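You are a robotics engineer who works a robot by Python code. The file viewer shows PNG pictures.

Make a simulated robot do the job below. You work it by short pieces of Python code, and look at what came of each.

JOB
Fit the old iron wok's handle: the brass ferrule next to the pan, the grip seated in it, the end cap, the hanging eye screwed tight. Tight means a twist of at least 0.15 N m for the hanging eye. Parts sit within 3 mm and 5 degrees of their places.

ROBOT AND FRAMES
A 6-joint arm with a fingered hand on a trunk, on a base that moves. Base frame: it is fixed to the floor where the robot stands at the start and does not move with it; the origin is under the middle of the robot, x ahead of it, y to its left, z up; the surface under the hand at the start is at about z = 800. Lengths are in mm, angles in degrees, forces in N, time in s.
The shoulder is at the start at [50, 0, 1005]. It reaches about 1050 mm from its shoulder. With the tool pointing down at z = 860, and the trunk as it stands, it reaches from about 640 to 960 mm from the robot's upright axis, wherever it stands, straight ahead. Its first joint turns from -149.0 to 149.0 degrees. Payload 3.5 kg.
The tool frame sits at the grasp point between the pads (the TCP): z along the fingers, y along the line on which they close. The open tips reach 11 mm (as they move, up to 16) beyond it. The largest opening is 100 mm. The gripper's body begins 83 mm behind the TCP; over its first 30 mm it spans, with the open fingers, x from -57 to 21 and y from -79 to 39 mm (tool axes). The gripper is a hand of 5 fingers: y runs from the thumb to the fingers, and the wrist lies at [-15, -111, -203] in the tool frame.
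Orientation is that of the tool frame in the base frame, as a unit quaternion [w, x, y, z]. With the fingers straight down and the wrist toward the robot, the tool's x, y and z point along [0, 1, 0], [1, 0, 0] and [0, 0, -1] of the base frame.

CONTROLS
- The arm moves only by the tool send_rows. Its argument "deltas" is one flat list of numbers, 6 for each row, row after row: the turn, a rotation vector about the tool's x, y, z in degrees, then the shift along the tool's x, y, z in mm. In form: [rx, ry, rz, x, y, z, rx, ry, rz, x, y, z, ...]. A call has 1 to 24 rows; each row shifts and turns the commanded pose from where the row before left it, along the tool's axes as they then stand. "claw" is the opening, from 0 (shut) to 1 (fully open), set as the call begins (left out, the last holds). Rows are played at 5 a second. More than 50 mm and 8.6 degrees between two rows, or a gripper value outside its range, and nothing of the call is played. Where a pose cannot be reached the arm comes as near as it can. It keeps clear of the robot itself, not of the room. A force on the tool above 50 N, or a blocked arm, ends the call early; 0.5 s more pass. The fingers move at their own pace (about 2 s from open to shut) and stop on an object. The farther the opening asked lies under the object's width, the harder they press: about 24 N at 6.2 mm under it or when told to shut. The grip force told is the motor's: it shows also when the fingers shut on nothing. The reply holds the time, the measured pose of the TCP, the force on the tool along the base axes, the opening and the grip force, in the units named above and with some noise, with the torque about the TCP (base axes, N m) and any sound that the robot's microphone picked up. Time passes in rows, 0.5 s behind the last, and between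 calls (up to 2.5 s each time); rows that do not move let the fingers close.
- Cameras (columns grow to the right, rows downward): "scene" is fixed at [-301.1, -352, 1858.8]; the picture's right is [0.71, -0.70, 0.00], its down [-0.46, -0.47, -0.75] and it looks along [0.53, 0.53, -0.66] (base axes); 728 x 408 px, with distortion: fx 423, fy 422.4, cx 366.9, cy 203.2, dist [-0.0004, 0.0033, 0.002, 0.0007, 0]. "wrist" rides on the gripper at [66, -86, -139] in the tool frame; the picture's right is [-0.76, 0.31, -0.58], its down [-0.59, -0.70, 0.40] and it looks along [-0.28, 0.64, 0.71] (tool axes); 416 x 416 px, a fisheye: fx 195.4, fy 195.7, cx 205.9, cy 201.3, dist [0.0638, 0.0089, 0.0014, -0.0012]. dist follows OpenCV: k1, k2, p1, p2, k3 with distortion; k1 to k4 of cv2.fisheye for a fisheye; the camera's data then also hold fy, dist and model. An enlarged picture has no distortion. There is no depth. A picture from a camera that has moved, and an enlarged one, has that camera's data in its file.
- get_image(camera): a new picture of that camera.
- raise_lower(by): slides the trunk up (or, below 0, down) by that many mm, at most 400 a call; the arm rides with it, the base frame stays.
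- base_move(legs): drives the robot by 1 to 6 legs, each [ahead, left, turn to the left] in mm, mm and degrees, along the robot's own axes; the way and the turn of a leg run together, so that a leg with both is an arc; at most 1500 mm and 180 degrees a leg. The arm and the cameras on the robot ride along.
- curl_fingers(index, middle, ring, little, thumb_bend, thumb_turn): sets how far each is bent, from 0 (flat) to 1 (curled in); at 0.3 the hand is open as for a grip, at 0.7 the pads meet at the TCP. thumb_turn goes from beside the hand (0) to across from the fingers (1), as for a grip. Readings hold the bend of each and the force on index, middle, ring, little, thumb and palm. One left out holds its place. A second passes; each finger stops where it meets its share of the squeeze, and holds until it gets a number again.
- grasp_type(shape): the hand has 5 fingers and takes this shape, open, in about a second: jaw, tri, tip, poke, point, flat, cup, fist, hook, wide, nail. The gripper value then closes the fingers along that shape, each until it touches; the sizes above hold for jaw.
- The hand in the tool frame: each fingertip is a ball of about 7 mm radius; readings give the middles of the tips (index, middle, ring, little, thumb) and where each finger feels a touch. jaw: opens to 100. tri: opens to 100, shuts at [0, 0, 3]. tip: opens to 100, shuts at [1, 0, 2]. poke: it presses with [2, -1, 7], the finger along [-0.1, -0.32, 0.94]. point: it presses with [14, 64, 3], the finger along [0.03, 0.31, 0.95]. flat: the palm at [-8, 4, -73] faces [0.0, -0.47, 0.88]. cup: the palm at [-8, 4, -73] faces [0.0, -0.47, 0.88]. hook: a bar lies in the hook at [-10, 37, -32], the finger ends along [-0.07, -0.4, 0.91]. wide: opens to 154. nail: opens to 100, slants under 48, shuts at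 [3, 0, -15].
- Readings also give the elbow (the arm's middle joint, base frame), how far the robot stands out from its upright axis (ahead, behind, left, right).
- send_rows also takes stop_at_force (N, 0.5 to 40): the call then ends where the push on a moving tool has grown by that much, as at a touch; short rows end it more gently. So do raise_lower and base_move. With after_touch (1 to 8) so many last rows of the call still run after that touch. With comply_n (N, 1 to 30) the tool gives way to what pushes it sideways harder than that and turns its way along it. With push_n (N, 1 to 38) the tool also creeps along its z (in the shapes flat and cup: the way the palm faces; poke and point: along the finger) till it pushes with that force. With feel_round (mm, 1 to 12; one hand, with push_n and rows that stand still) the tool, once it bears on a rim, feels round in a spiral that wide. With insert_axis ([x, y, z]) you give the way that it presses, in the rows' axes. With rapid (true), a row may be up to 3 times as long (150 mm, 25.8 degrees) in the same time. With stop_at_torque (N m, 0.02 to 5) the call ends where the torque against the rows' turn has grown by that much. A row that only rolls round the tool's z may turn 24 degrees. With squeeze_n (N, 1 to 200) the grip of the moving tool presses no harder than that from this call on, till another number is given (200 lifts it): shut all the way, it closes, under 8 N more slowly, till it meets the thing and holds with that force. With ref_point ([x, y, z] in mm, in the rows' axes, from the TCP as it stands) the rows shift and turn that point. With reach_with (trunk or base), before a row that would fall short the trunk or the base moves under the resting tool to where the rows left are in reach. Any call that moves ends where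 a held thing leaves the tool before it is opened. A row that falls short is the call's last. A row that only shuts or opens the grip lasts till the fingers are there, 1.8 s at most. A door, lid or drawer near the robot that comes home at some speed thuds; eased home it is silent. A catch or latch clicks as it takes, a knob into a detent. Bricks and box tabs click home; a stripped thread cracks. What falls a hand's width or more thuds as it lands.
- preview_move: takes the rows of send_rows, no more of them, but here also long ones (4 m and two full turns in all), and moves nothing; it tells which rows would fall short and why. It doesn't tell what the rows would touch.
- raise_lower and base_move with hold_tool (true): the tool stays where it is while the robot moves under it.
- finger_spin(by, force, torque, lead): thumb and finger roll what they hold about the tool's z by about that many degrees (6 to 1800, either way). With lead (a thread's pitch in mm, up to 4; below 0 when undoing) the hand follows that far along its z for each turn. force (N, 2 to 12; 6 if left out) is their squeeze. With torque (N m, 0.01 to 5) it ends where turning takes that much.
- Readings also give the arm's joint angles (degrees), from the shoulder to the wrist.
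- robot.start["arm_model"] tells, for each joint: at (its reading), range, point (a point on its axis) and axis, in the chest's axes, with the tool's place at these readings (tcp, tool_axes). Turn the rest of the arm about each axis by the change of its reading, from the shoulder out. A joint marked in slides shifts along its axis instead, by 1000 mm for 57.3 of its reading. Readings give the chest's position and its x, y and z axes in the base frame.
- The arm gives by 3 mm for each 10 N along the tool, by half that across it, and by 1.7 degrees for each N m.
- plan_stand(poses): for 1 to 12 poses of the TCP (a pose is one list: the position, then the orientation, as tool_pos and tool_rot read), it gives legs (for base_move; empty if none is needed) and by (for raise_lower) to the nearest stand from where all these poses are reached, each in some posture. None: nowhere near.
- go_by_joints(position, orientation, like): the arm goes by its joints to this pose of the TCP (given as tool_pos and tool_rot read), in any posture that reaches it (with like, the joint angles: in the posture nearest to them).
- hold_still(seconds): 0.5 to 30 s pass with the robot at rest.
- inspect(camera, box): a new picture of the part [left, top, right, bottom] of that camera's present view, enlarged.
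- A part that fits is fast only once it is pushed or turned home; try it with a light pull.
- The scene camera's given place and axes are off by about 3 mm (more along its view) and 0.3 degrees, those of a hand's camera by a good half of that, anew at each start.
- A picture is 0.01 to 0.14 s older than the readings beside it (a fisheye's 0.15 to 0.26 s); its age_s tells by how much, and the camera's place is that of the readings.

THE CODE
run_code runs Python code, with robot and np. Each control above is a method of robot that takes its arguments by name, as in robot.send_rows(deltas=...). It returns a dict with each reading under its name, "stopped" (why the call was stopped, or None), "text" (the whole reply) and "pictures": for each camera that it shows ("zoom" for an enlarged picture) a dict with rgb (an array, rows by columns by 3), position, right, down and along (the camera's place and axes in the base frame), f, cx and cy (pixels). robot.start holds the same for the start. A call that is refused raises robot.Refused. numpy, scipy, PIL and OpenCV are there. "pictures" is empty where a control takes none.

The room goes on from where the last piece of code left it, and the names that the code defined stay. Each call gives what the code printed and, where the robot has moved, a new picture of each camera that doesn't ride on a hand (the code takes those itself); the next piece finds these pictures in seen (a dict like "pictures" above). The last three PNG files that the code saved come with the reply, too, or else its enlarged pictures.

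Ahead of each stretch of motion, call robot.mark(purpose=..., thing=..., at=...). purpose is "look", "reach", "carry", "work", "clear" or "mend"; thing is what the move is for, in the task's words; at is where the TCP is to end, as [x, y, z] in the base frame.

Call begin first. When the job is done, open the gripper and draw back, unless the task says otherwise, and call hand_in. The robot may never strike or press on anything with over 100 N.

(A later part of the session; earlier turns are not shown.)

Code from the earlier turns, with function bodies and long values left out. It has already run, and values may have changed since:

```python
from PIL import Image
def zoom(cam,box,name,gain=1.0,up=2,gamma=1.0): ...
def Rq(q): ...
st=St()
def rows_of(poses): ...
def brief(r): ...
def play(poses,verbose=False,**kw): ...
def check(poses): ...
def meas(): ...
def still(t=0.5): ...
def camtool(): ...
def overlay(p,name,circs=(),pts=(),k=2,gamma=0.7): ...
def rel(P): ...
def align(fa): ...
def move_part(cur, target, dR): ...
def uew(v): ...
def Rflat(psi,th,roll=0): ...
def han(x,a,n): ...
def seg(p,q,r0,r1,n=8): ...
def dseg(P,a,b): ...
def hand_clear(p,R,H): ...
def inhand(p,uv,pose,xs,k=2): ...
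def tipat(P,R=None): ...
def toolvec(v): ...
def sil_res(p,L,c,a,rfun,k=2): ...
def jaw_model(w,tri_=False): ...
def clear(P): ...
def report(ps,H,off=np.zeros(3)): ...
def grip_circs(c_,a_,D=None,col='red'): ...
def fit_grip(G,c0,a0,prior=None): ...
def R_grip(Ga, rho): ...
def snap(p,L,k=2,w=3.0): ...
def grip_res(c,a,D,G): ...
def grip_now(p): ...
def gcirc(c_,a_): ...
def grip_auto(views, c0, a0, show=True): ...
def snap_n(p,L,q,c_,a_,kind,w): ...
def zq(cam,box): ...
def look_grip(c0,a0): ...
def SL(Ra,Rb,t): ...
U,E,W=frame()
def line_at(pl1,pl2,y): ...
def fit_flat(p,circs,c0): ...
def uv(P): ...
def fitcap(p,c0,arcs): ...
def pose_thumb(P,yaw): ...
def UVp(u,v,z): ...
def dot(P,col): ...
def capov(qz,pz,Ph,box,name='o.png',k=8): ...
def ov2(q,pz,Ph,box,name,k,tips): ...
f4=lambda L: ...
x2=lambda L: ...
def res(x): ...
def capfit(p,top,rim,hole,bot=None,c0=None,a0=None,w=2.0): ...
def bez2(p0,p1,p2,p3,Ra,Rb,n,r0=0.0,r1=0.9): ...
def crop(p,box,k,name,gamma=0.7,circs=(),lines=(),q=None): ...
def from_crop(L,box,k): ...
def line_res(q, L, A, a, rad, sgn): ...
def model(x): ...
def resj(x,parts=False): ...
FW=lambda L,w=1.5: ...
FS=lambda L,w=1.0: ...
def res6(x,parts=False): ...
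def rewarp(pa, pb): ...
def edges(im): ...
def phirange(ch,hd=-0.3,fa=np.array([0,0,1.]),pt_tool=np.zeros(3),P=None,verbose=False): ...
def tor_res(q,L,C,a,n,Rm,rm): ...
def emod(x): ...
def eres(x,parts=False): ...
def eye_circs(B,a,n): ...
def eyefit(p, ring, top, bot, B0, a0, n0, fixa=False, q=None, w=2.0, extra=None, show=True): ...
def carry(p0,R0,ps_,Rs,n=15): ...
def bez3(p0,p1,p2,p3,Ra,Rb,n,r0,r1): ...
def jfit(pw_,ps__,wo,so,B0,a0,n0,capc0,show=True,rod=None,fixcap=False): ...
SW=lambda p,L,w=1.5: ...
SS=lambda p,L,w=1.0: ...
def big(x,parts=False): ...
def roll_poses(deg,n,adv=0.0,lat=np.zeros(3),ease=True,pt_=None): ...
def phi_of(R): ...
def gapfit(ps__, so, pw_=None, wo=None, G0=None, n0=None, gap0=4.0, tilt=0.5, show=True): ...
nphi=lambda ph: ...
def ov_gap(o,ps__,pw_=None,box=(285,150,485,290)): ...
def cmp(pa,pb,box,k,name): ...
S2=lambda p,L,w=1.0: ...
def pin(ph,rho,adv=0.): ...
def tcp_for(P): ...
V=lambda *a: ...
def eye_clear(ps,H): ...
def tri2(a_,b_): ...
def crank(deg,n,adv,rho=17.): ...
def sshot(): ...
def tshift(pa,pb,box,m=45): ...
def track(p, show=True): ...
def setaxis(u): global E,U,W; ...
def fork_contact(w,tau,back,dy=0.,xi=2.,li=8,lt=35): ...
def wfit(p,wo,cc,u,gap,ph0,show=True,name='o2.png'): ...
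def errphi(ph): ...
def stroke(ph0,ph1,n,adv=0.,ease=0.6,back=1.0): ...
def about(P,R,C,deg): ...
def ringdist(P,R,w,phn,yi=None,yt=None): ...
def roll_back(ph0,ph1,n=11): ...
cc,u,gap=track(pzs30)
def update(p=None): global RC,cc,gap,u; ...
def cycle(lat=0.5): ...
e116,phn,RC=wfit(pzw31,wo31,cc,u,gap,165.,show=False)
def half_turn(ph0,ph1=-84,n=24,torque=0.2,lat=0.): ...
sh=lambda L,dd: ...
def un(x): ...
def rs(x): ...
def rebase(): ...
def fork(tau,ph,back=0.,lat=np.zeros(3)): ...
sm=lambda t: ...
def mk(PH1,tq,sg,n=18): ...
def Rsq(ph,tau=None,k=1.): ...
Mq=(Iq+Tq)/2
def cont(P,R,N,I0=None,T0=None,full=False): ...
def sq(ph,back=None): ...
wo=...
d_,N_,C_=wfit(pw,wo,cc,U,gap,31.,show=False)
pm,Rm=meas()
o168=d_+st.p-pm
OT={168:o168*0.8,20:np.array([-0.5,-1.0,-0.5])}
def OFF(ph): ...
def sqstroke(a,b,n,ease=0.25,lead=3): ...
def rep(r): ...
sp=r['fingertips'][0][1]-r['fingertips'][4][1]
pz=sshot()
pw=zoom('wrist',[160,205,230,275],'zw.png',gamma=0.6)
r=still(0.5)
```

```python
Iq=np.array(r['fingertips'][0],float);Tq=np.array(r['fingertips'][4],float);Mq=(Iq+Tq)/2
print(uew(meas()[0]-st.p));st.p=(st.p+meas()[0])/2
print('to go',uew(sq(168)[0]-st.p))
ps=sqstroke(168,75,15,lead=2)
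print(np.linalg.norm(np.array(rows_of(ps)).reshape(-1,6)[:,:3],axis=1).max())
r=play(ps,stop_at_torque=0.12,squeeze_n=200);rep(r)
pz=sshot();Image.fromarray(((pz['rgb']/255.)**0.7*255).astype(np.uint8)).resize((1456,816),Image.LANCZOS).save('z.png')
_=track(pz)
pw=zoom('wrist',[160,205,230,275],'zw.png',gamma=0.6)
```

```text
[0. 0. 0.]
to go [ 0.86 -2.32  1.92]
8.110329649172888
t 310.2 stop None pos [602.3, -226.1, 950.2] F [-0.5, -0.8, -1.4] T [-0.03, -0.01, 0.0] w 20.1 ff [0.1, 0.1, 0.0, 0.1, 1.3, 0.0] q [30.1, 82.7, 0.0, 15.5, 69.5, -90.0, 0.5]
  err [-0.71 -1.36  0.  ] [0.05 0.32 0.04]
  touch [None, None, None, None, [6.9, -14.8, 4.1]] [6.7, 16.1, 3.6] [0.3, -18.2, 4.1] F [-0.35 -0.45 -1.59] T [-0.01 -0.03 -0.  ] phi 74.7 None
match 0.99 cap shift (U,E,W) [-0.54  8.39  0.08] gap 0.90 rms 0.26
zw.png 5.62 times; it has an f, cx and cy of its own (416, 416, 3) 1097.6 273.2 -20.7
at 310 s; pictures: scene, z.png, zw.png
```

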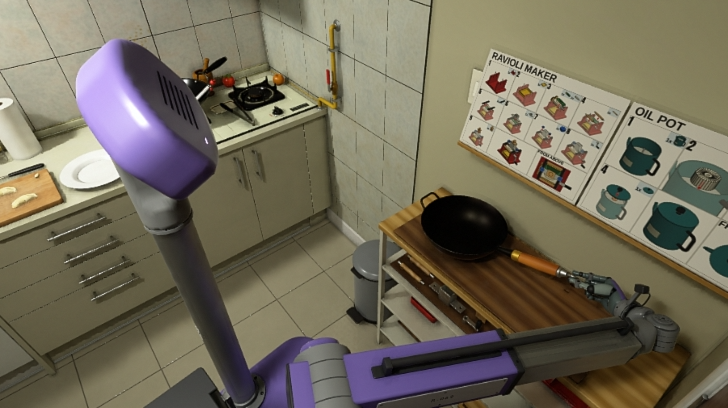

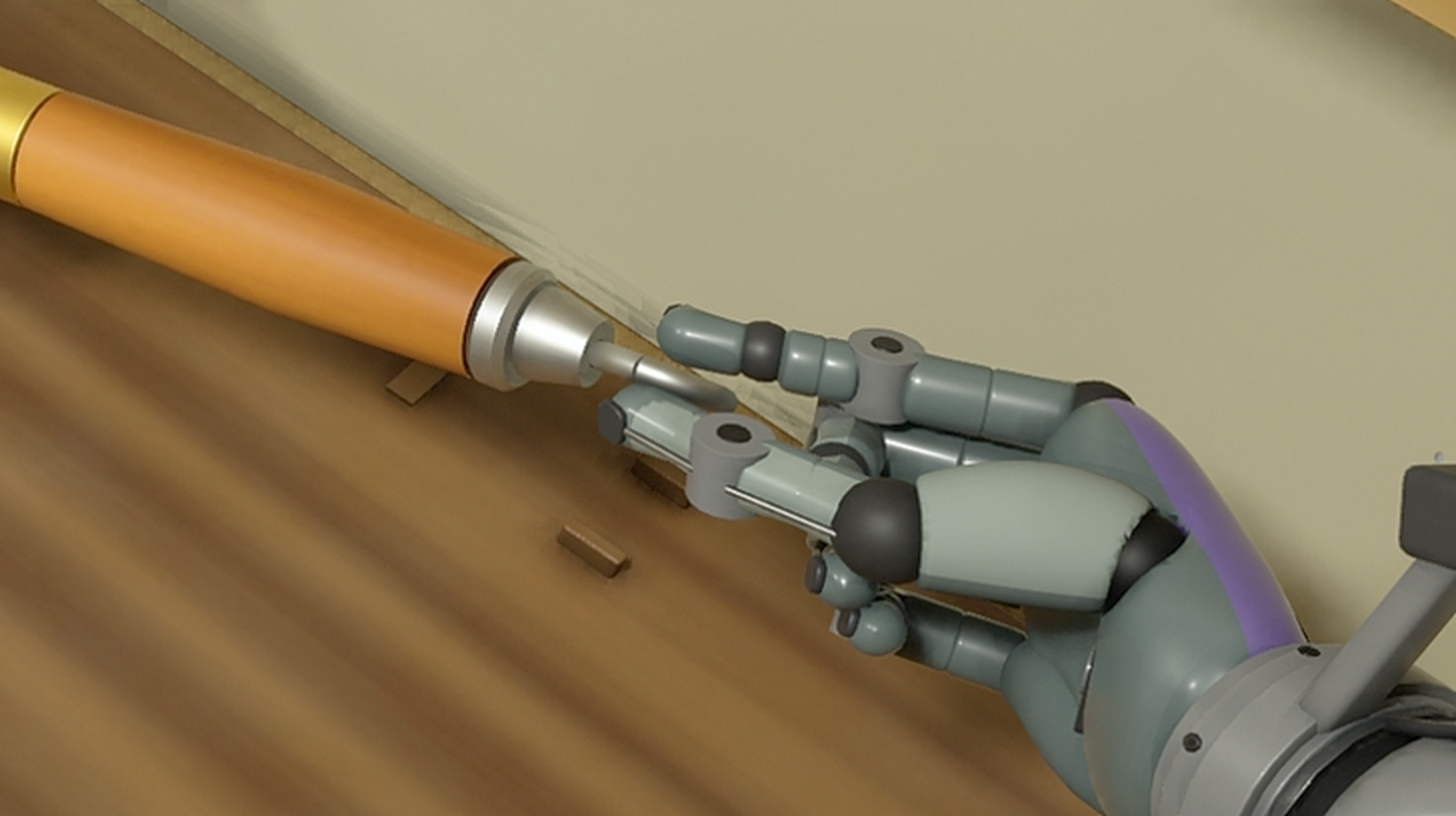

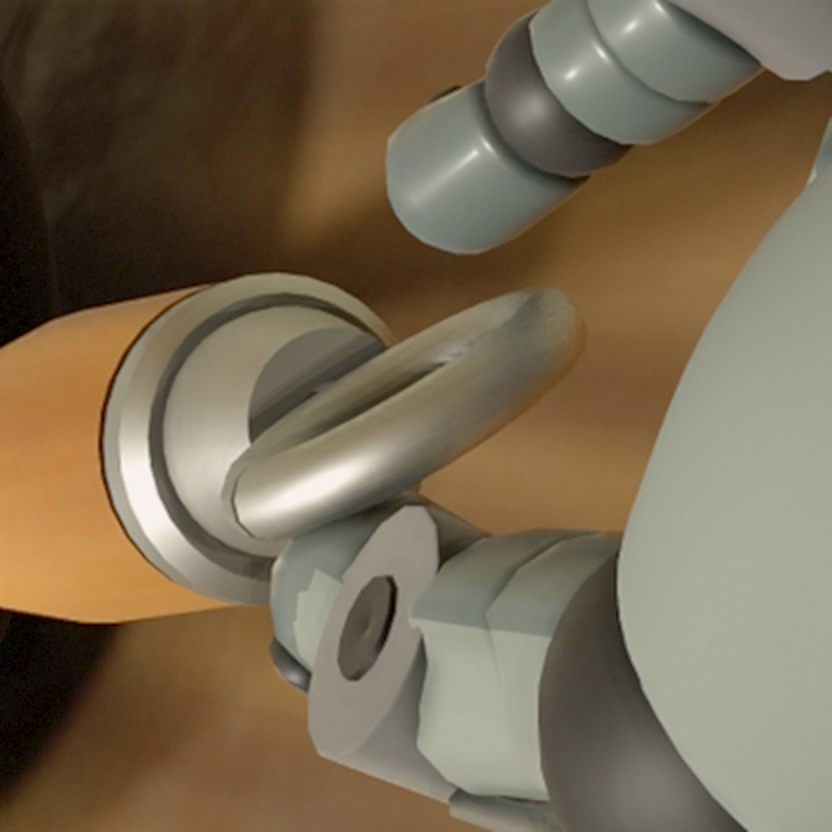

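```python
_=update(pz)
wo={'ring':snap(pw,[(400,341),(450,315),(500,295),(545,286),(577,305),(585,335),(565,372),(510,418),(450,458),(390,497),(320,528),(270,540),(224,495),(260,440)],w=2),
    'top':snap(pw,[(250,400),(262,367),(295,338),(335,328),(370,336)],w=2),
    'bot':snap(pw,[(300,306),(250,310),(200,345),(170,400),(165,455),(185,510),(225,545)],w=2)}
d_,N_,C_=wfit(pw,wo,cc,U,gap,130.)
pm,Rm=meas();print('real - reading',uew(d_+st.p-pm).round(2),'OFF used',uew(OFF(75)),'Mq',Mq,'want',Rsq(75).T@(RC-sq(75)[0]-OFF(75)))
print(r['bend'])
```

```text
match 0.99 cap shift (U,E,W) [-0.54  8.39  0.08] gap 0.90 rms 0.26
rms 0.88 ring normal phi 136.2 real-cmd [-1.92 -1.31 -2.06] ring centre in tool [ 5.06 -2.92  6.54]
real - reading [-0.59 -0.69 -1.62] OFF used [-0.9  -0.   -0.65] Mq [ 3.9 -2.1  4. ] want [ 4.2  -1.49  5.41]
[0.61, 0.91, 0.94, 0.96, 0.65, 1.0]
at 310 s; pictures: o2.png
```

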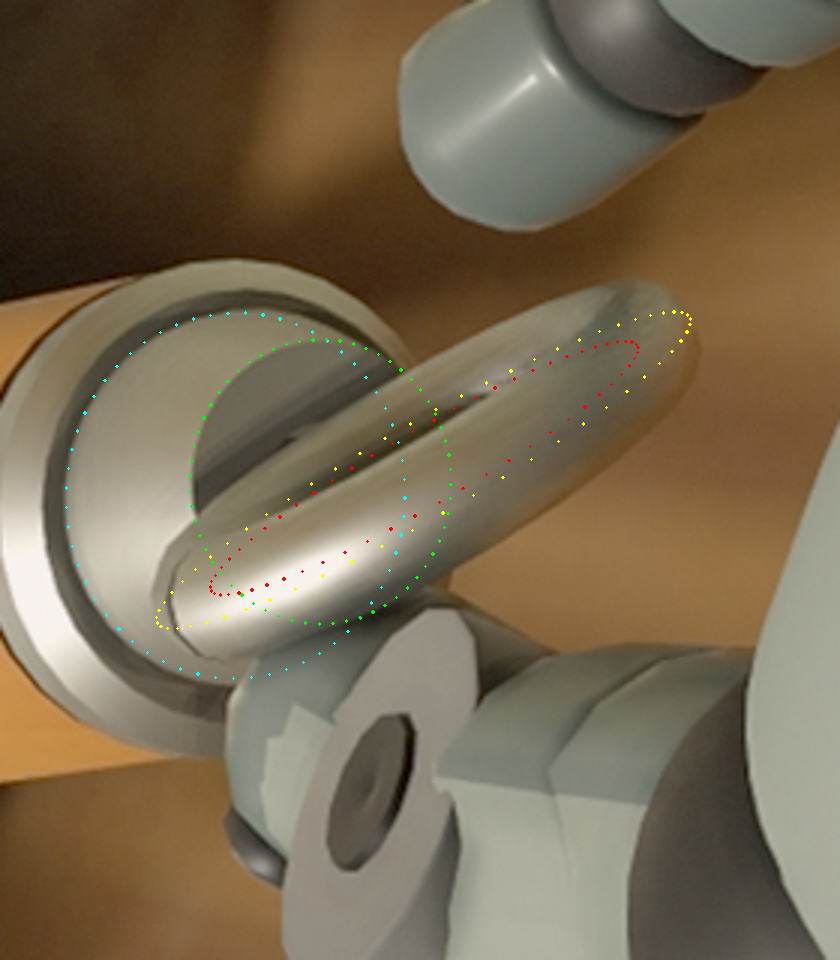

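```python
OT[75]=d_+st.p-pm;OT.pop(20);OT[0]=np.array([-0.7,-0.9,-0.6])
Iq=V(6.0,15.,4.0);Tq=V(1.5,-18.,3.9);Mq=(Iq+Tq)/2;BK=1.0
rebase();print('to go',uew(sq(75)[0]-st.p))
ps=sqstroke(75,-20,15,lead=4)
print(np.linalg.norm(np.array(rows_of(ps)).reshape(-1,6)[:,:3],axis=1).max());check(ps);report(ps,jaw_model(20,True))
tx=robot.preview_move(deltas=rows_of(ps))['text'].split('\n')[0];print(tx)
if tx.startswith('every'):
    r=play(ps,stop_at_torque=0.12);rep(r)
    pz=sshot();Image.fromarray(((pz['rgb']/255.)**0.7*255).astype(np.uint8)).resize((1456,816),Image.LANCZOS).save('z.png')
    _=track(pz)
    pw=zoom('wrist',[160,205,230,275],'zw.png',gamma=0.6)
```

```text
to go [ 1.08 -1.92  1.62]
7.730649698004301
15 rows; qmin [ 26.7   82.25   0.    11.93  43.17 -98.64   6.19] qmax [ 30.41  89.64   0.    15.12  69.42 -85.05 103.84] ok True
        ['wok', 'handle', 'mat', 'wall', 'ledge', 'eye', 'side']
 fingers [215.   6.  78. 101. 134.  88. 236.] [11 14  4  0 14  0  0]
   thumb [226.  14. 138. 152.  82.  80. 200.] [10  1  0 14 14  0  0]
    body [271.  75.  72. 103.  85.  73. 150.] [12 13  4  0 14  0  0]
   wrist [354. 149. 138. 161.  57.  47.  49.] [10  9  2  0 14  0  0]
     cam [388. 180. 198. 113.  30.  78. 143.] [ 0  0  3 14 14  0 14]
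every row is in reach
t 313.5 stop None pos [595.2, -219.9, 954.3] F [-0.1, 0.4, -3.2] T [-0.02, -0.02, -0.01] w 19.6 ff [2.3, 0.1, 0.0, 0.0, 0.3, 0.0] q [26.7, 89.7, 0.0, 13.7, 43.3, -98.7, 104.0]
  err [ 1.05  1.24 -0.44] [ 0.02  0.11 -0.22]
  touch [[3.4, 12.7, 3.3], None, None, None, None] [5.9, 16.4, 3.6] [1.5, -16.4, 4.4] F [ 1.36 -0.13 -2.92] T [-0.02 -0.02 -0.02] phi -20.1 None
match 0.98 cap shift (U,E,W) [-0.58  9.2   0.06] gap 0.65 rms 0.57
zw.png 5.62 times; it has an f, cx and cy of its own (416, 416, 3) 1097.6 273.2 -20.7
at 313 s; pictures: scene, z.png, zw.png
```

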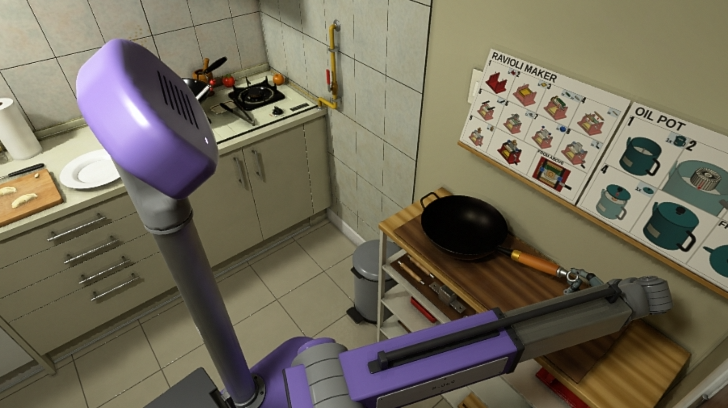

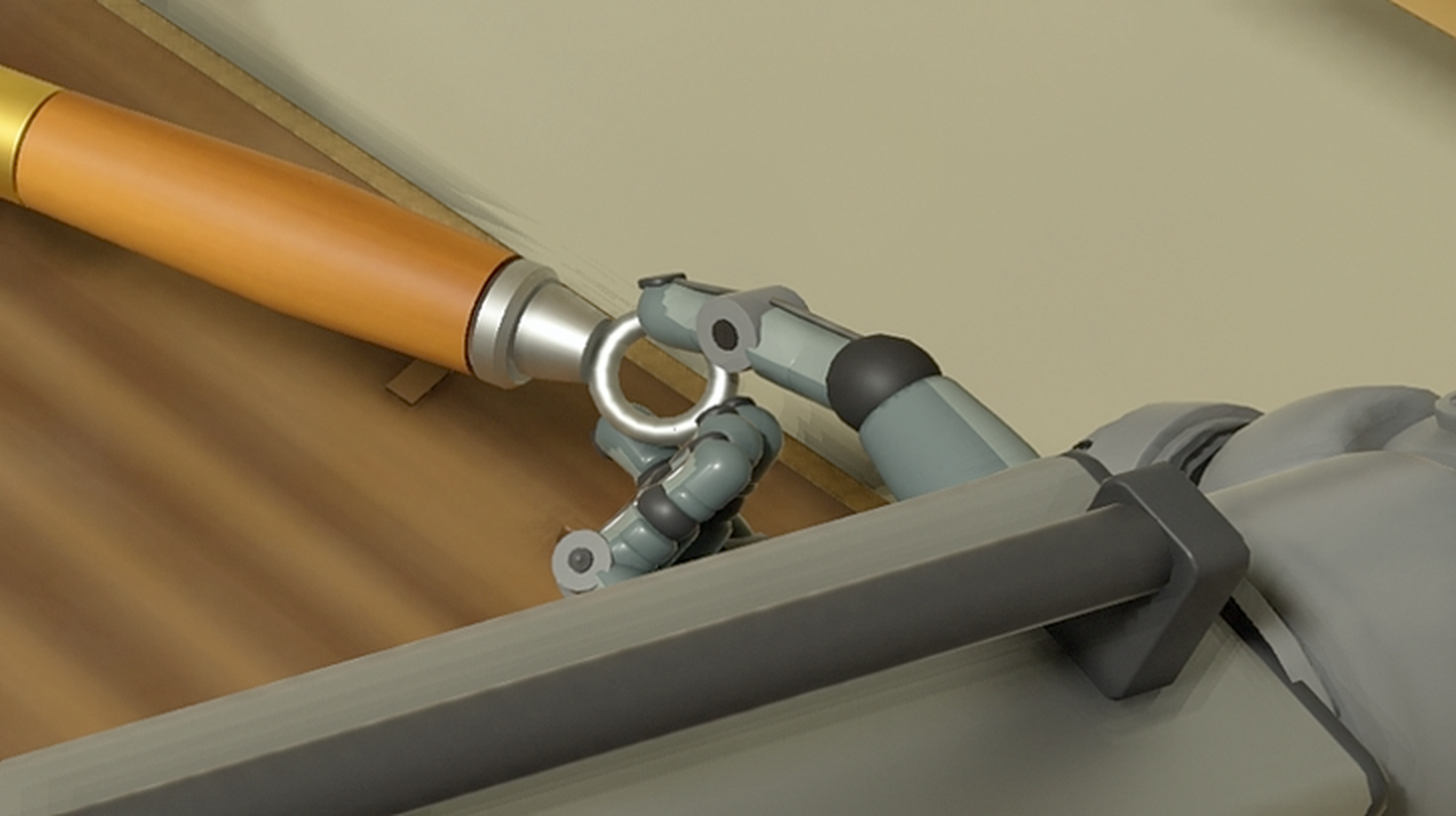

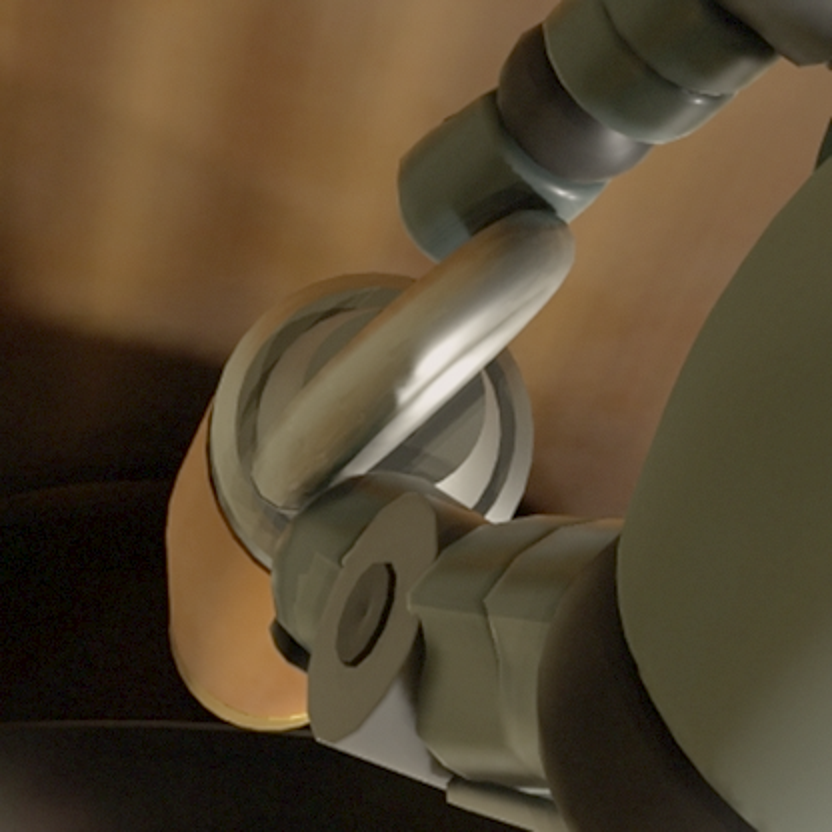

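```python
_=update(pz)
wo={'ring':snap(pw,[(300,393),(350,343),(400,297),(440,263),(575,250),(560,290),(520,335),(470,380),(420,425),(370,467),(256,465)],w=2),
    'bot':snap(pw,[(262,400),(280,355),(315,322),(355,308),(499,420),(497,460),(478,500)],w=2),
    'cbot':snap(pw,[(212,420),(222,370),(255,322),(300,290),(355,273),(532,410),(530,465)],w=2)}
d_,N_,C_=wfit(pw,wo,cc,U,gap,38.,show=False)
pm,Rm=meas();print('real - reading',uew(d_+st.p-pm).round(2),'OFF used',uew(OFF(-20)))
def sqback(a,b,n=12):
    dP=st.p-sq(a)[0];out=[]
    for i,s in enumerate(np.arange(1,n+1)/n):
        t=0.15*s+0.85*sm(s);P,R=sq(a+(b-a)*t);out.append((P+dP*max(0,1-(i+1)/5),R))
    return out
rebase()
ps=sqback(-20,172,13);print(np.linalg.norm(np.array(rows_of(ps)).reshape(-1,6)[:,:3],axis=1).round(1))
print([min(ringdist(P,R,min(50,20+8*(i+1)),N_)) for i,(P,R) in enumerate(ps)])
print(robot.preview_move(deltas=rows_of(ps))['text'].split('\n')[0])
```

```text
match 0.98 cap shift (U,E,W) [-0.58  9.2   0.06] gap 0.65 rms 0.57
rms 1.41 ring normal phi 45.7 real-cmd [ 4.74 -1.34  1.19] ring centre in tool [ 7.82 -1.01  0.36]
real - reading [ 3.36 -2.3   1.21] OFF used [-0.71 -0.64 -0.86]
[ 4.9  9.7 13.9 17.7 21.  23.6 24.9 24.5 22.4 19.1 14.9 10.3  5.1]
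[np.float64(0.6), np.float64(6.2), np.float64(12.7), np.float64(18.9), np.float64(20.6), np.float64(17.5), np.float64(13.2), np.float64(9.7), np.float64(8.3), np.float64(9.1), np.float64(10.5), np.float64(11.6), np.float64(12.4)]
every row is in reach
at 313 s; pictures: scene
```

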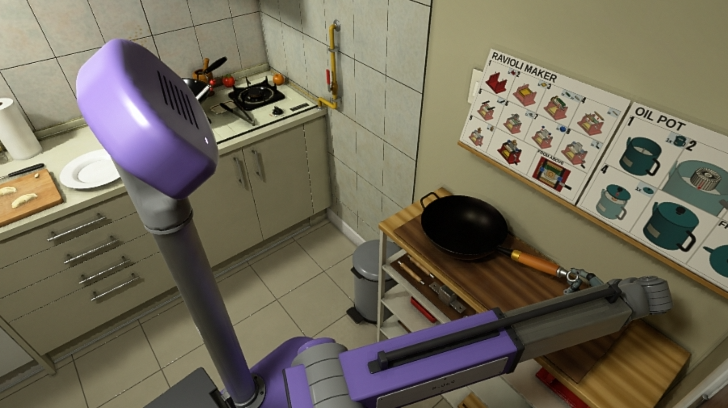

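```python
ps_end=sq(176)
OT.pop(0);OT[-20]=2.0*U-1.5*E+1.0*W;OT[30]=0.3*U-1.0*E-0.3*W
ps=sqback(-20,176,14);print(np.linalg.norm(np.array(rows_of(ps)).reshape(-1,6)[:,:3],axis=1).max())
tx=robot.preview_move(deltas=rows_of(ps))['text'].split('\n')[0];print(tx)
if tx.startswith('every'):
    robot.mark(purpose='work',thing='hanging eye (roll the open hand back for the next half turn)',at=[float(x) for x in ps[-1][0]])
    r=play(ps,claw=0.46,rapid=True)
    pz=update();Image.fromarray(((pz['rgb']/255.)**0.7*255).astype(np.uint8)).resize((1456,816),Image.LANCZOS).save('z.png')
    pw=zoom('wrist',[160,205,230,275],'zw.png',gamma=0.6)
```

```text
23.62853171532757
every row is in reach
t 316.7 stop None pos [600.4, -225.4, 958.2] F [0.2, -0.1, -0.3] T [-0.01, 0.03, -0.02] w 47.8 ff [0.0, 0.0, 0.0, 0.0, 0.0, 0.1] q [31.1, 78.9, 0.0, 14.2, 96.2, -93.4, -112.7]
  err [-0.5  -1.91  1.  ] [0.02 0.15 0.01]
match 0.98 cap shift (U,E,W) [-0.47  9.62  0.1 ] gap 0.65 rms 0.42
zw.png 5.62 times; it has an f, cx and cy of its own (416, 416, 3) 1097.6 273.2 -20.7
at 317 s; pictures: scene, z.png, zw.png
```

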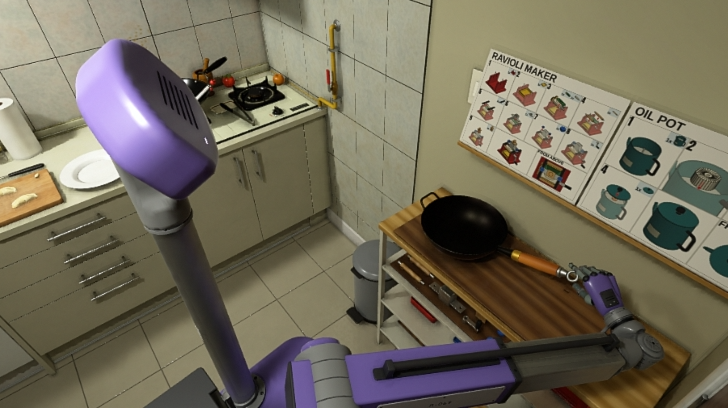

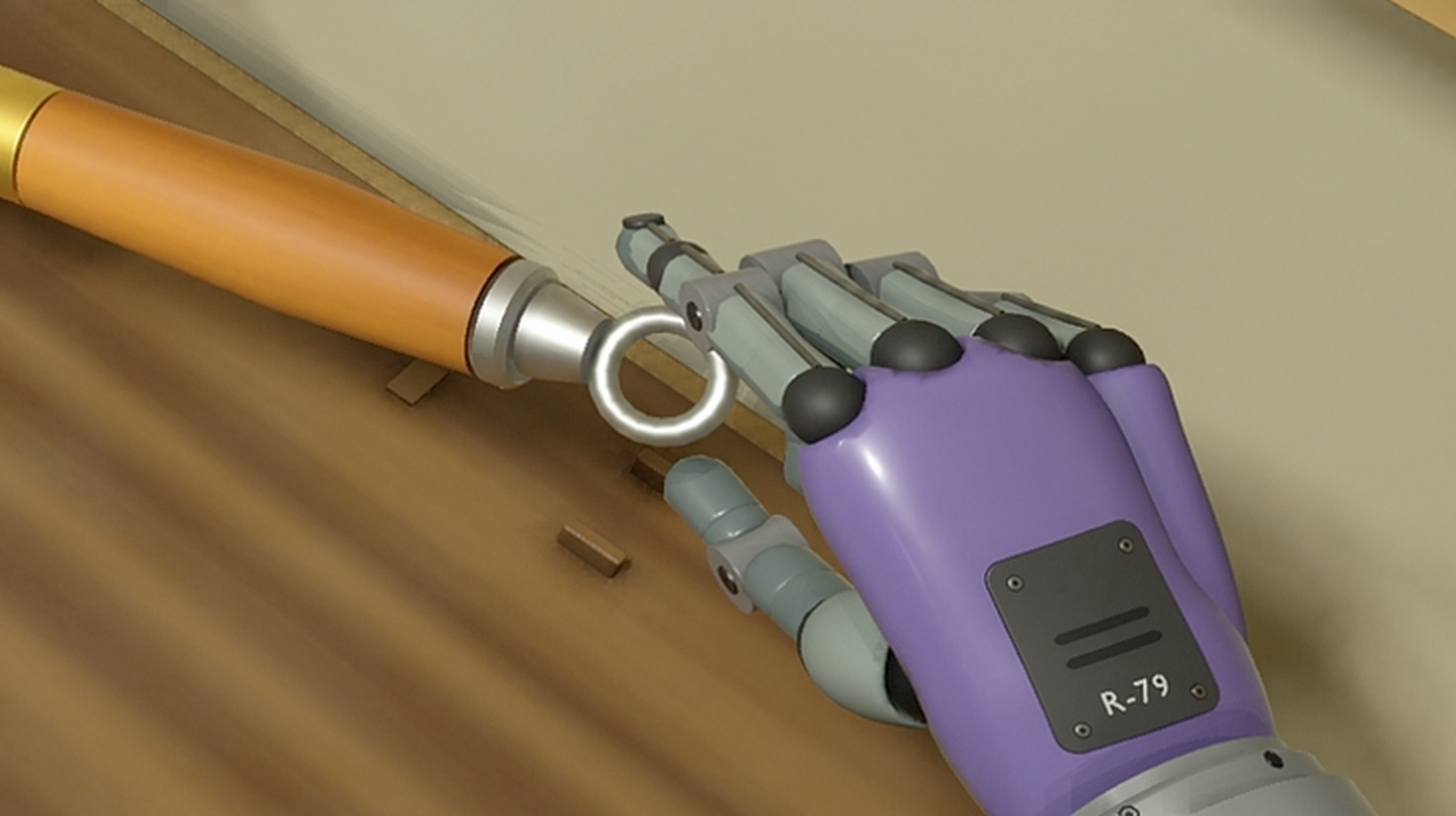

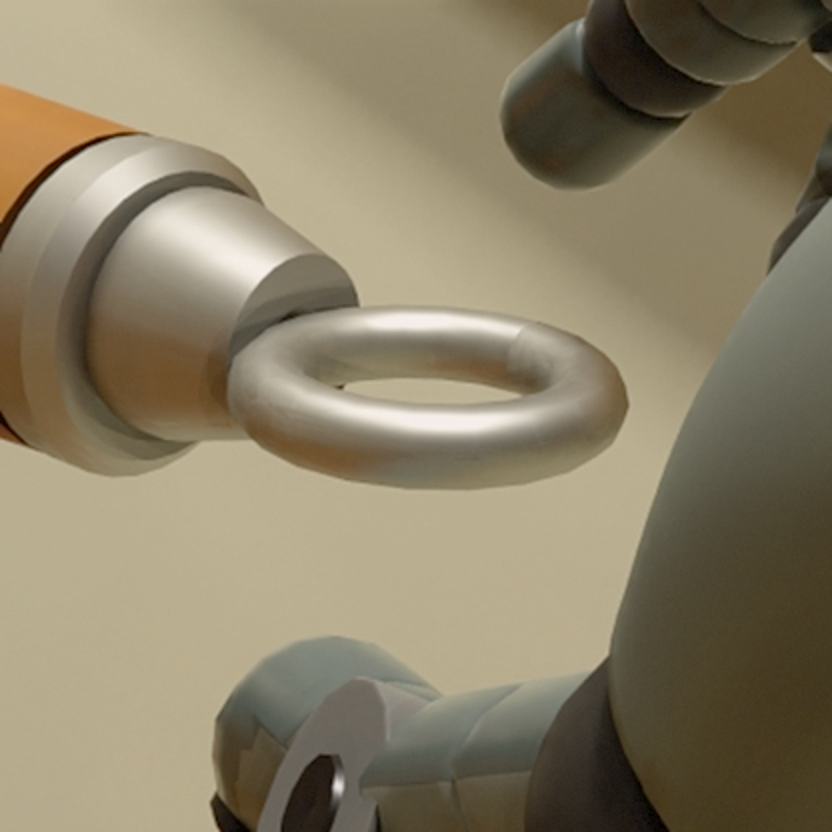

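```python
wo={'ring':snap(pw,[(400,306),(480,310),(550,326),(600,355),(628,400),(610,440),(550,474),(460,489),(380,485),(300,465),(250,435),(229,392),(400,379),(470,383),(400,401),(470,403)],w=2),
    'top':snap(pw,[(262,281),(290,259),(320,255),(348,272),(357,295)],w=2),
    'bot':snap(pw,[(200,186),(160,196),(120,230),(95,280),(88,335),(100,390),(135,428)],w=2)}
d_,N_,C_=wfit(pw,wo,cc,U,gap,45.)
pm,Rm=meas();print('real - reading',uew(d_+st.p-pm).round(2),'OFF used',uew(OFF(176)),'want',Rsq(176).T@(RC-sq(176)[0]-OFF(176)))
print(cont(st.p+d_,st.R,N_+180))
```

```text
rms 1.06 ring normal phi 44.8 real-cmd [-1.18  0.97 -0.18] ring centre in tool [ 4.46 -1.14  4.93]
real - reading [ 0.97  1.35 -0.53] OFF used [-1.03  0.73 -0.41] want [ 4.52 -1.01  4.55]
[np.float64(2.075033656043444), np.float64(1.1801447560901765)]
at 317 s; pictures: o2.png
```

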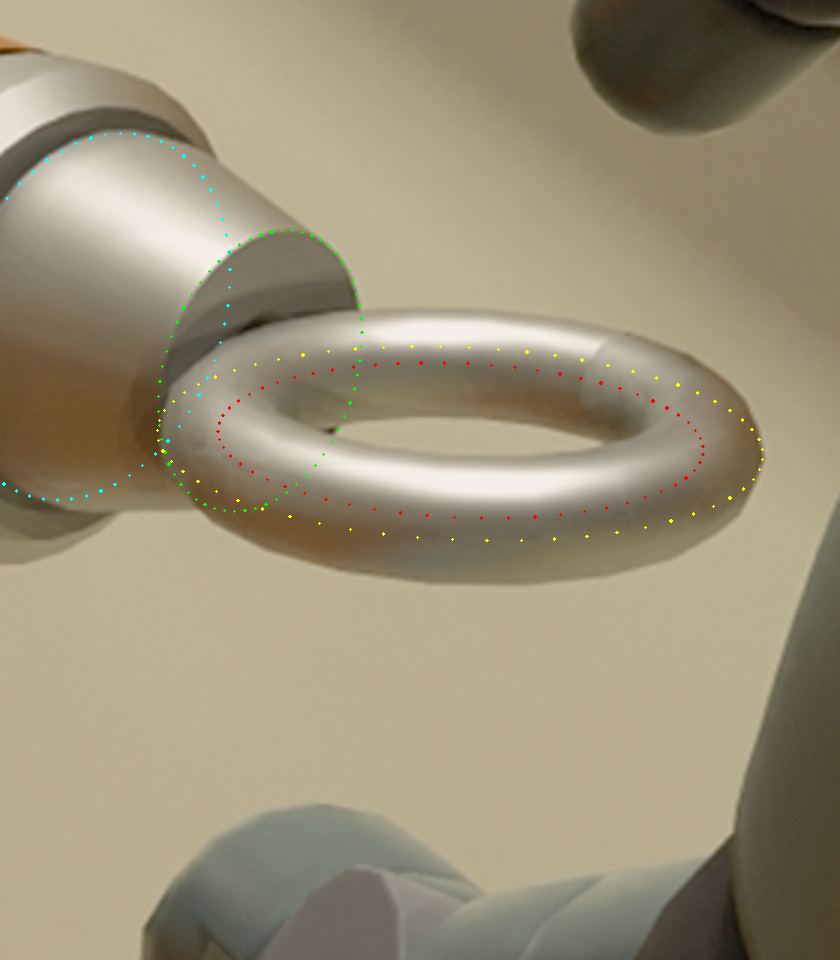

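```python
def shots():
    global pz,pw
    pz=sshot();Image.fromarray(((pz['rgb']/255.)**0.7*255).astype(np.uint8)).resize((1456,816),Image.LANCZOS).save('z.png')
    o=track(pz);pw=zoom('wrist',[160,205,230,275],'zw.png',gamma=0.6);return o
st.p=st.p+d_-OFF(176)
robot.mark(purpose='work',thing='hanging eye (fork the ring and screw it on by a half turn)',at=[float(x) for x in sq(-20)[0]])
r=robot.curl_fingers(index=0.65,thumb_bend=0.64);st.r=r;brief(r);rep(r)
r=still(0.5);rep(r);print('reading-cmd',uew(meas()[0]-st.p).round(2))
Iq=V(6.0,13.5,3.8);Tq=V(1.7,-16.3,3.6);Mq=(Iq+Tq)/2
sp=r['fingertips'][0][1]-r['fingertips'][4][1];print('spacing',sp)
if 27<sp<34 and max(r['finger forces'])<2:
    ps=sqstroke(176,-20,30,ease=0.1,lead=3)
    print(np.linalg.norm(np.array(rows_of(ps)).reshape(-1,6)[:,:3],axis=1).max())
    r=play(ps[:15],stop_at_torque=0.12);rep(r)
    if not r['stopped'] and abs(uew(r['torque'])[0])<0.08 and np.linalg.norm(r['wrist_force'])<4:
        r=play(ps[15:],stop_at_torque=0.12);rep(r)
_=shots()
```

```text
t 317.8 stop None pos [601.6, -224.8, 955.9] F [0.8, -1.3, -2.7] T [-0.01, -0.05, 0.02] w 13.8 ff [0.1, 0.1, 0.0, 0.0, 2.7, 0.0] q [31.0, 78.9, 0.0, 14.2, 96.1, -93.4, -112.6]
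  touch [None, None, None, None, [5.1, -11.9, -2.0]] [5.8, 14.1, 2.8] [0.9, -14.9, 2.6] F [-0.35  0.88 -2.95] T [-0.05 -0.01  0.  ] phi 175.6 None
  touch [[2.0, 9.1, 7.0], None, None, None, [4.5, -12.3, -3.9]] [6.7, 10.3, 2.7] [0.5, -14.5, 3.4] F [-1.3   0.48 -0.11] T [ 0.01 -0.01  0.  ] phi 175.8 None
reading-cmd [ 0.04 -0.22 -0.9 ]
spacing 24.8
match 0.99 cap shift (U,E,W) [-0.41  7.49  0.12] gap 0.65 rms 0.26
zw.png 5.62 times; it has an f, cx and cy of its own (416, 416, 3) 1097.6 273.2 -20.7
at 318 s; pictures: scene, z.png, zw.png
```

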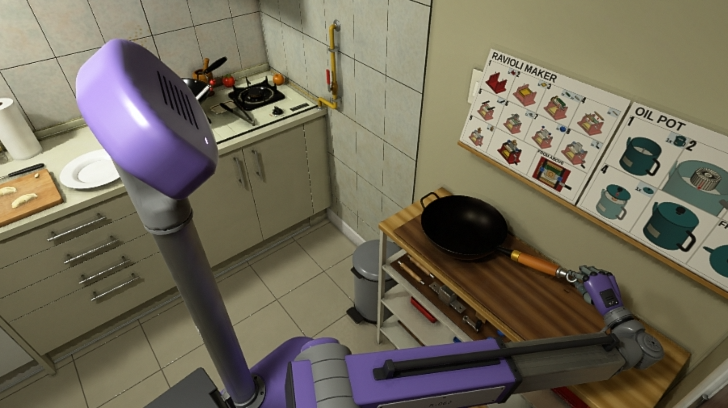

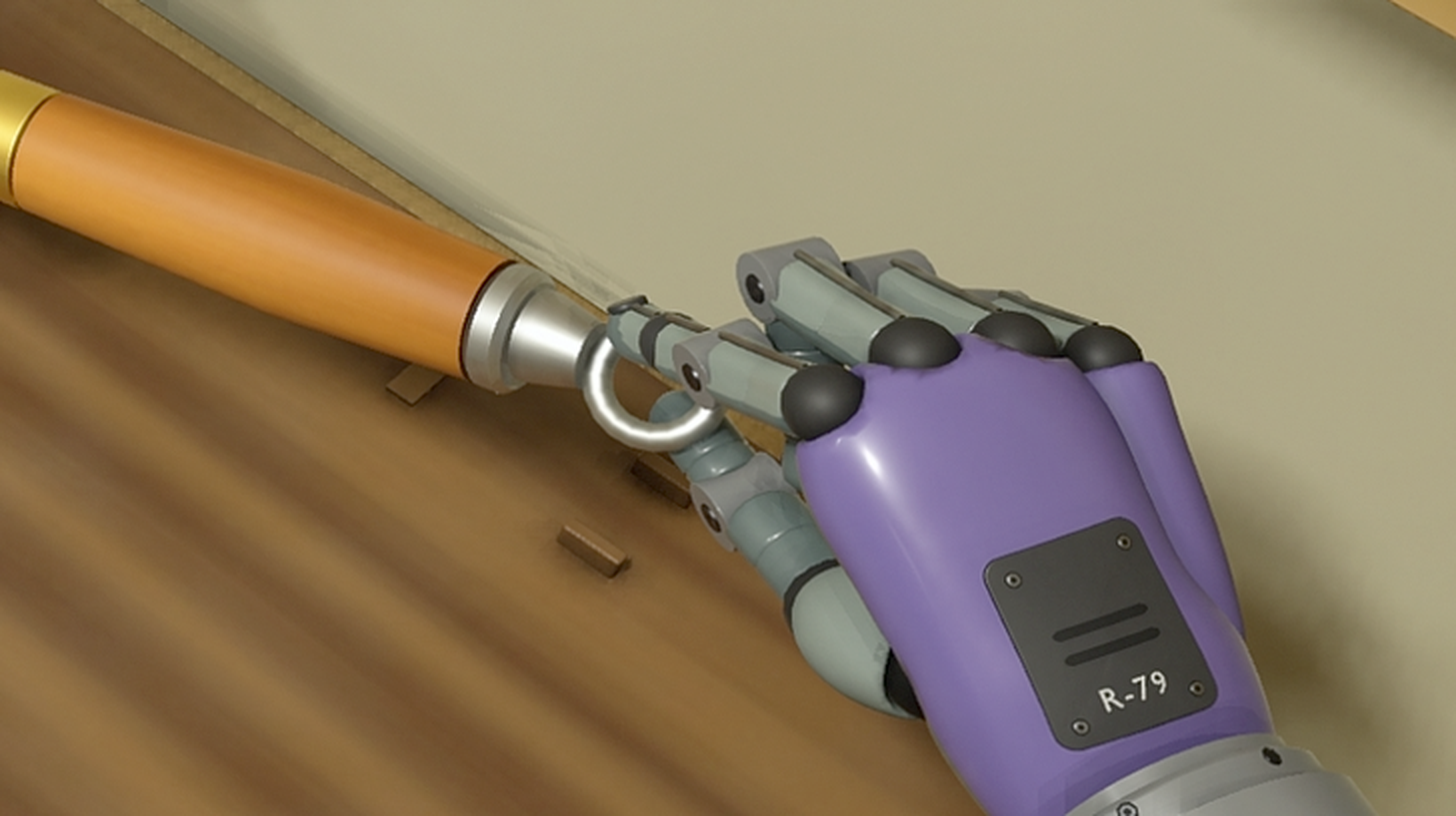

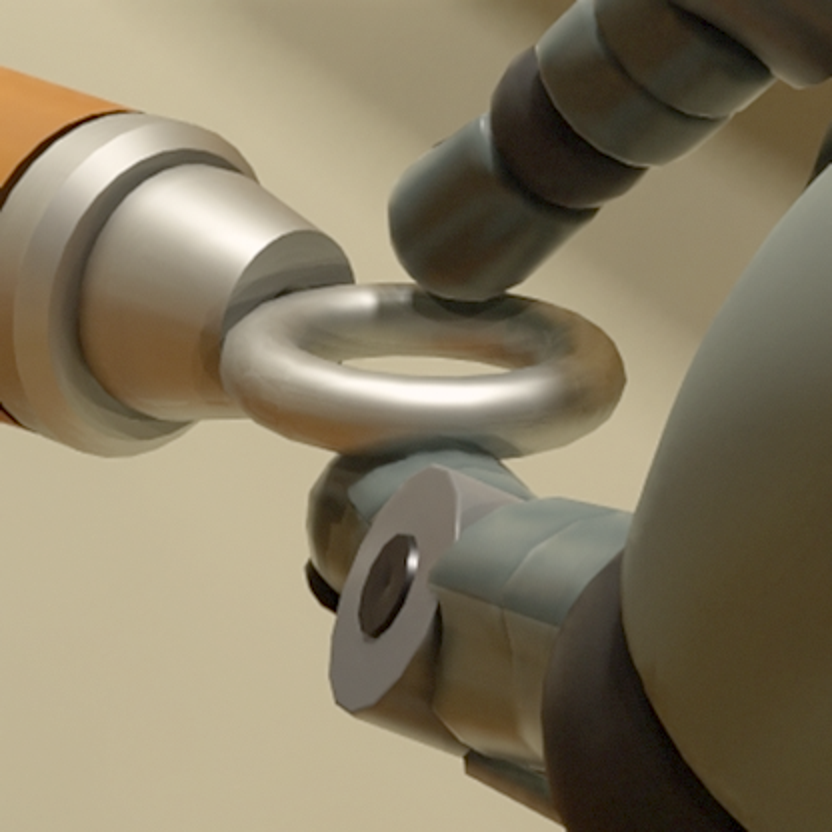

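```python
_=update(pz)
wo={'ring':snap(pw,[(380,283),(550,302),(600,333),(626,375),(608,413),(560,445),(300,443),(250,416),(222,372),(400,356),(470,361),(400,375),(470,377)],w=2),
    'top':snap(pw,[(255,260),(285,236),(315,231),(343,248),(353,272)],w=2),
    'bot':snap(pw,[(195,165),(155,174),(113,208),(88,258),(81,313),(93,368),(128,406)],w=2)}
d_,N_,C_=wfit(pw,wo,cc,U,gap,45.,show=False)
Iq=V(6.2,11.5,3.0);Tq=V(1.2,-14.8,3.2);Mq=(Iq+Tq)/2
st.p=st.p+d_-OFF(176)
print('to go',uew(sq(176)[0]-st.p).round(2),r['bend'],r['finger forces'])
if np.linalg.norm(sq(176)[0]-st.p)<4:
    ps=sqstroke(176,-20,30,ease=0.1,lead=4)
    print(np.linalg.norm(np.array(rows_of(ps)).reshape(-1,6)[:,:3],axis=1).max())
    r=play(ps[:15],stop_at_torque=0.12);rep(r)
    if not r['stopped'] and abs(uew(r['torque'])[0])<0.08 and np.linalg.norm(r['wrist_force'])<4:
        r=play(ps[15:],stop_at_torque=0.12);rep(r)
    _=shots()
```

```text
match 0.99 cap shift (U,E,W) [-0.41  7.49  0.12] gap 0.65 rms 0.26
rms 1.09 ring normal phi 44.8 real-cmd [-0.53  0.94 -1.28] ring centre in tool [ 6.41 -0.53  3.18]
to go [ 0.63 -1.94  0.64] [0.67, 0.91, 0.94, 0.96, 0.65, 1.0] [0.5, 0.0, 0.0, 0.0, 1.0, 0.1]
8.175713971791392
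time: 319.1
tool_pos: [600.9, -224.1, 956.5]
tool_rot: [0.211, 0.181, 0.847, 0.454]
wrist_force: [0.6, -1.7, -0.3]
torque: [0.0, -0.02, 0.03]
grip_width: 20.0
finger_force: 0.9
shape: fingers
bend: [0.59, 0.91, 0.94, 0.96, 0.64, 1.0]
finger forces: [0.0, 0.0, 0.0, 0.0, 0.6, 0.1]
fingertips: [[6.0, 18.5, 3.5], [-7.8, -11.4, -32.6], [-24.3, -15.6, -41.3], [-33.2, -15.2, -49.6], [0.7, -17.7, 3.4]]
touch: [-, -, -, -, [5.3, -12.7, -3.7]]
joint angles: [31.0, 79.1, 0.0, 14.2, 95.8, -93.1, -111.9]
elbow: [412.9, -378.8, 985.2]
joints allow a turn about the tool's z of: [260.0, -60.0]
trunk travel left (down, up): [-602.0, 108.0]
robot x, y, heading: [-163.3, -59.0, -0.2]
stands out: [798.0, 341.0, 310.0, 424.0]
chest position: [-164.5, -60.9, 1106.5]
chest axes: [[1.0, -0.0034, -0.001], [0.0034, 1.0, 0.0002], [0.001, -0.0002, 1.0]]
stopped in row 2: the held thing left the tool; the commanded pose is now the measured one
  err [ 1.12 -1.16  5.33] [ -34.64 -101.5    12.04]
  touch [None, None, None, None, [5.3, -12.7, -3.7]] [6.0, 18.5, 3.5] [0.7, -17.7, 3.4] F [-1.48  0.71 -0.8 ] T [-0.03  0.    0.02] phi 175.3 None
match 0.98 cap shift (U,E,W) [-0.55  7.65  0.07] gap 0.65 rms 0.46
zw.png 5.62 times; it has an f, cx and cy of its own (416, 416, 3) 1097.6 273.2 -20.7
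at 319 s; pictures: scene, z.png, zw.png
```

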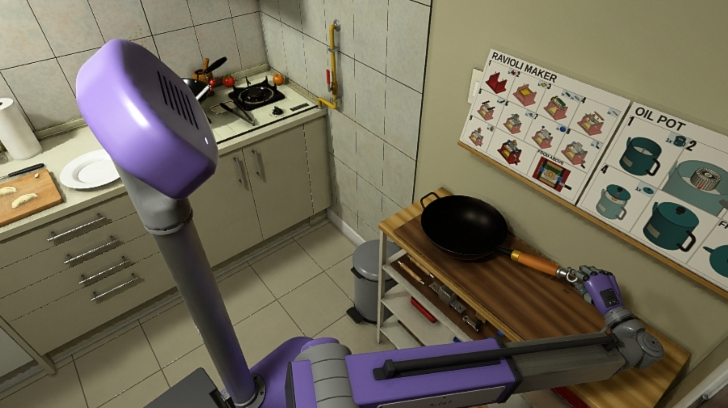

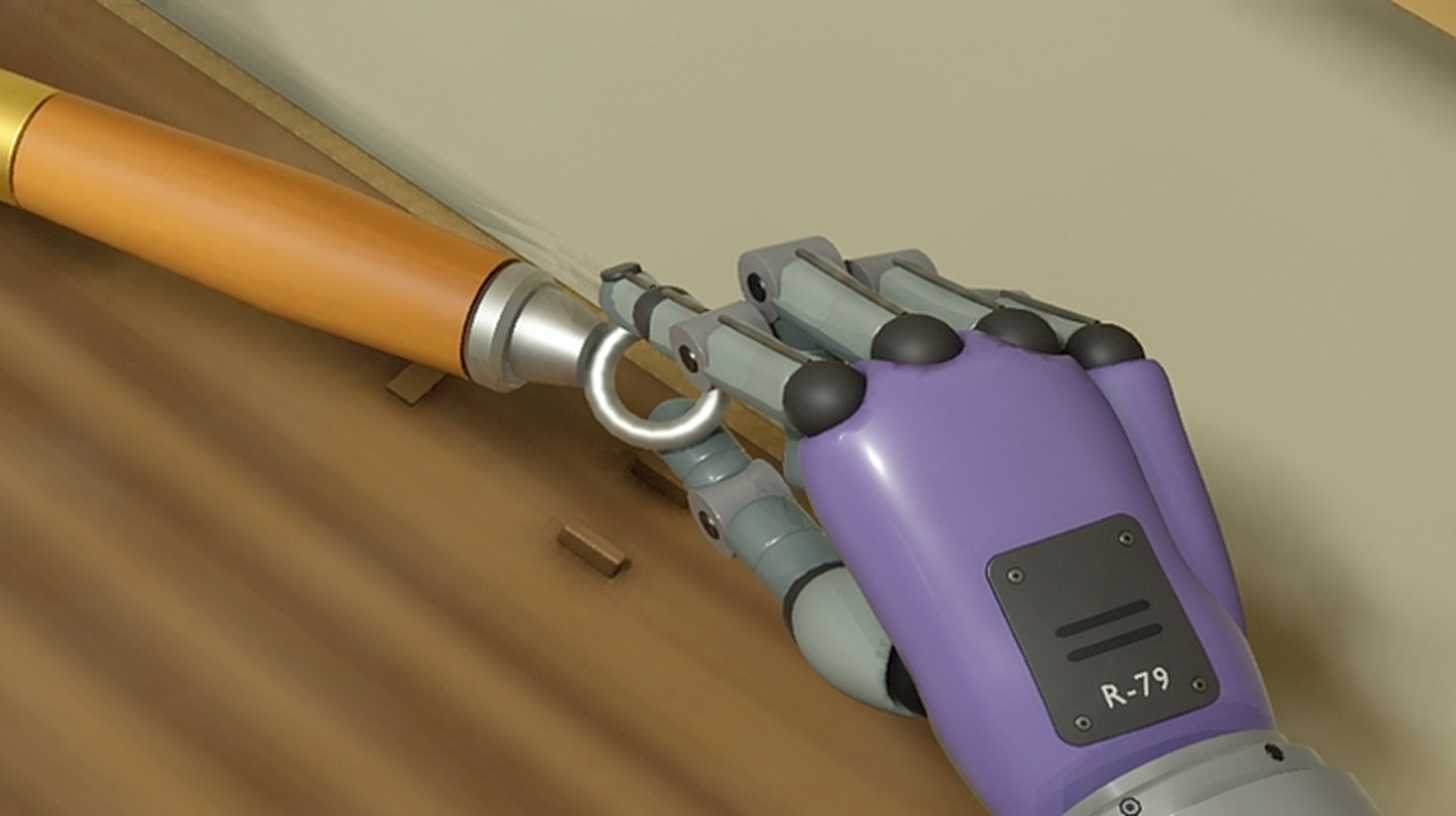

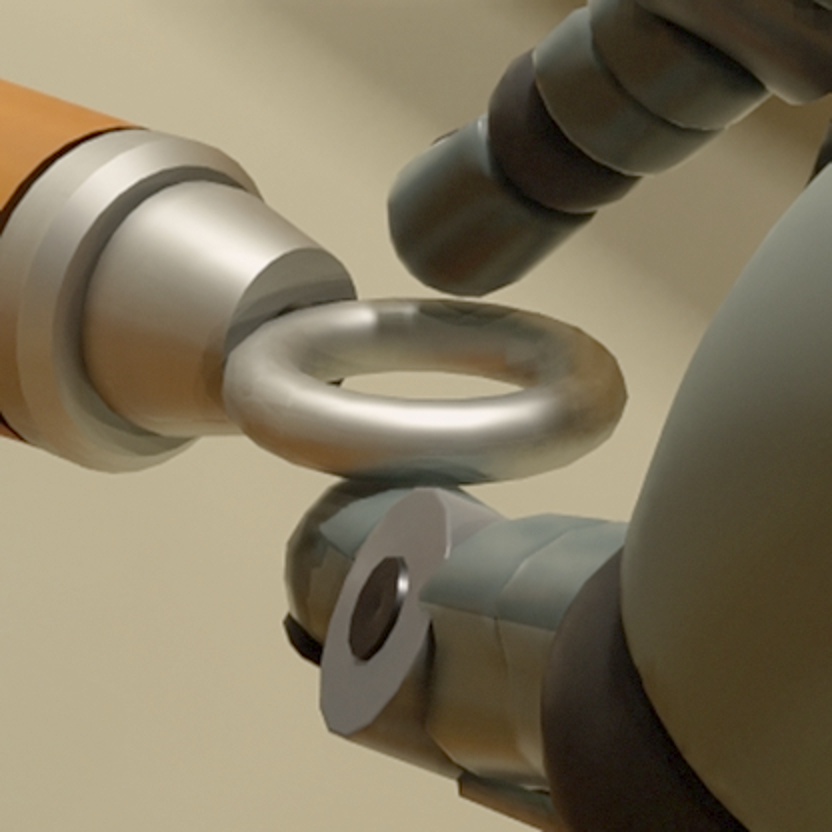

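```python
z=robot.get_image(camera='wrist');print({k:v for k,v in z.items() if k not in('pictures','text')})
pw=zoom('wrist',[160,205,230,275],'zw.png',gamma=0.6)
pz=sshot();Image.fromarray(((pz['rgb']/255.)**0.7*255).astype(np.uint8)).resize((1456,816),Image.LANCZOS).save('z.png')
```

```text
{'stopped': None, 'taken': ''}
zw.png 5.62 times; it has an f, cx and cy of its own (416, 416, 3) 1097.6 273.2 -20.7
at 319 s; pictures: zw.png, z.png
```

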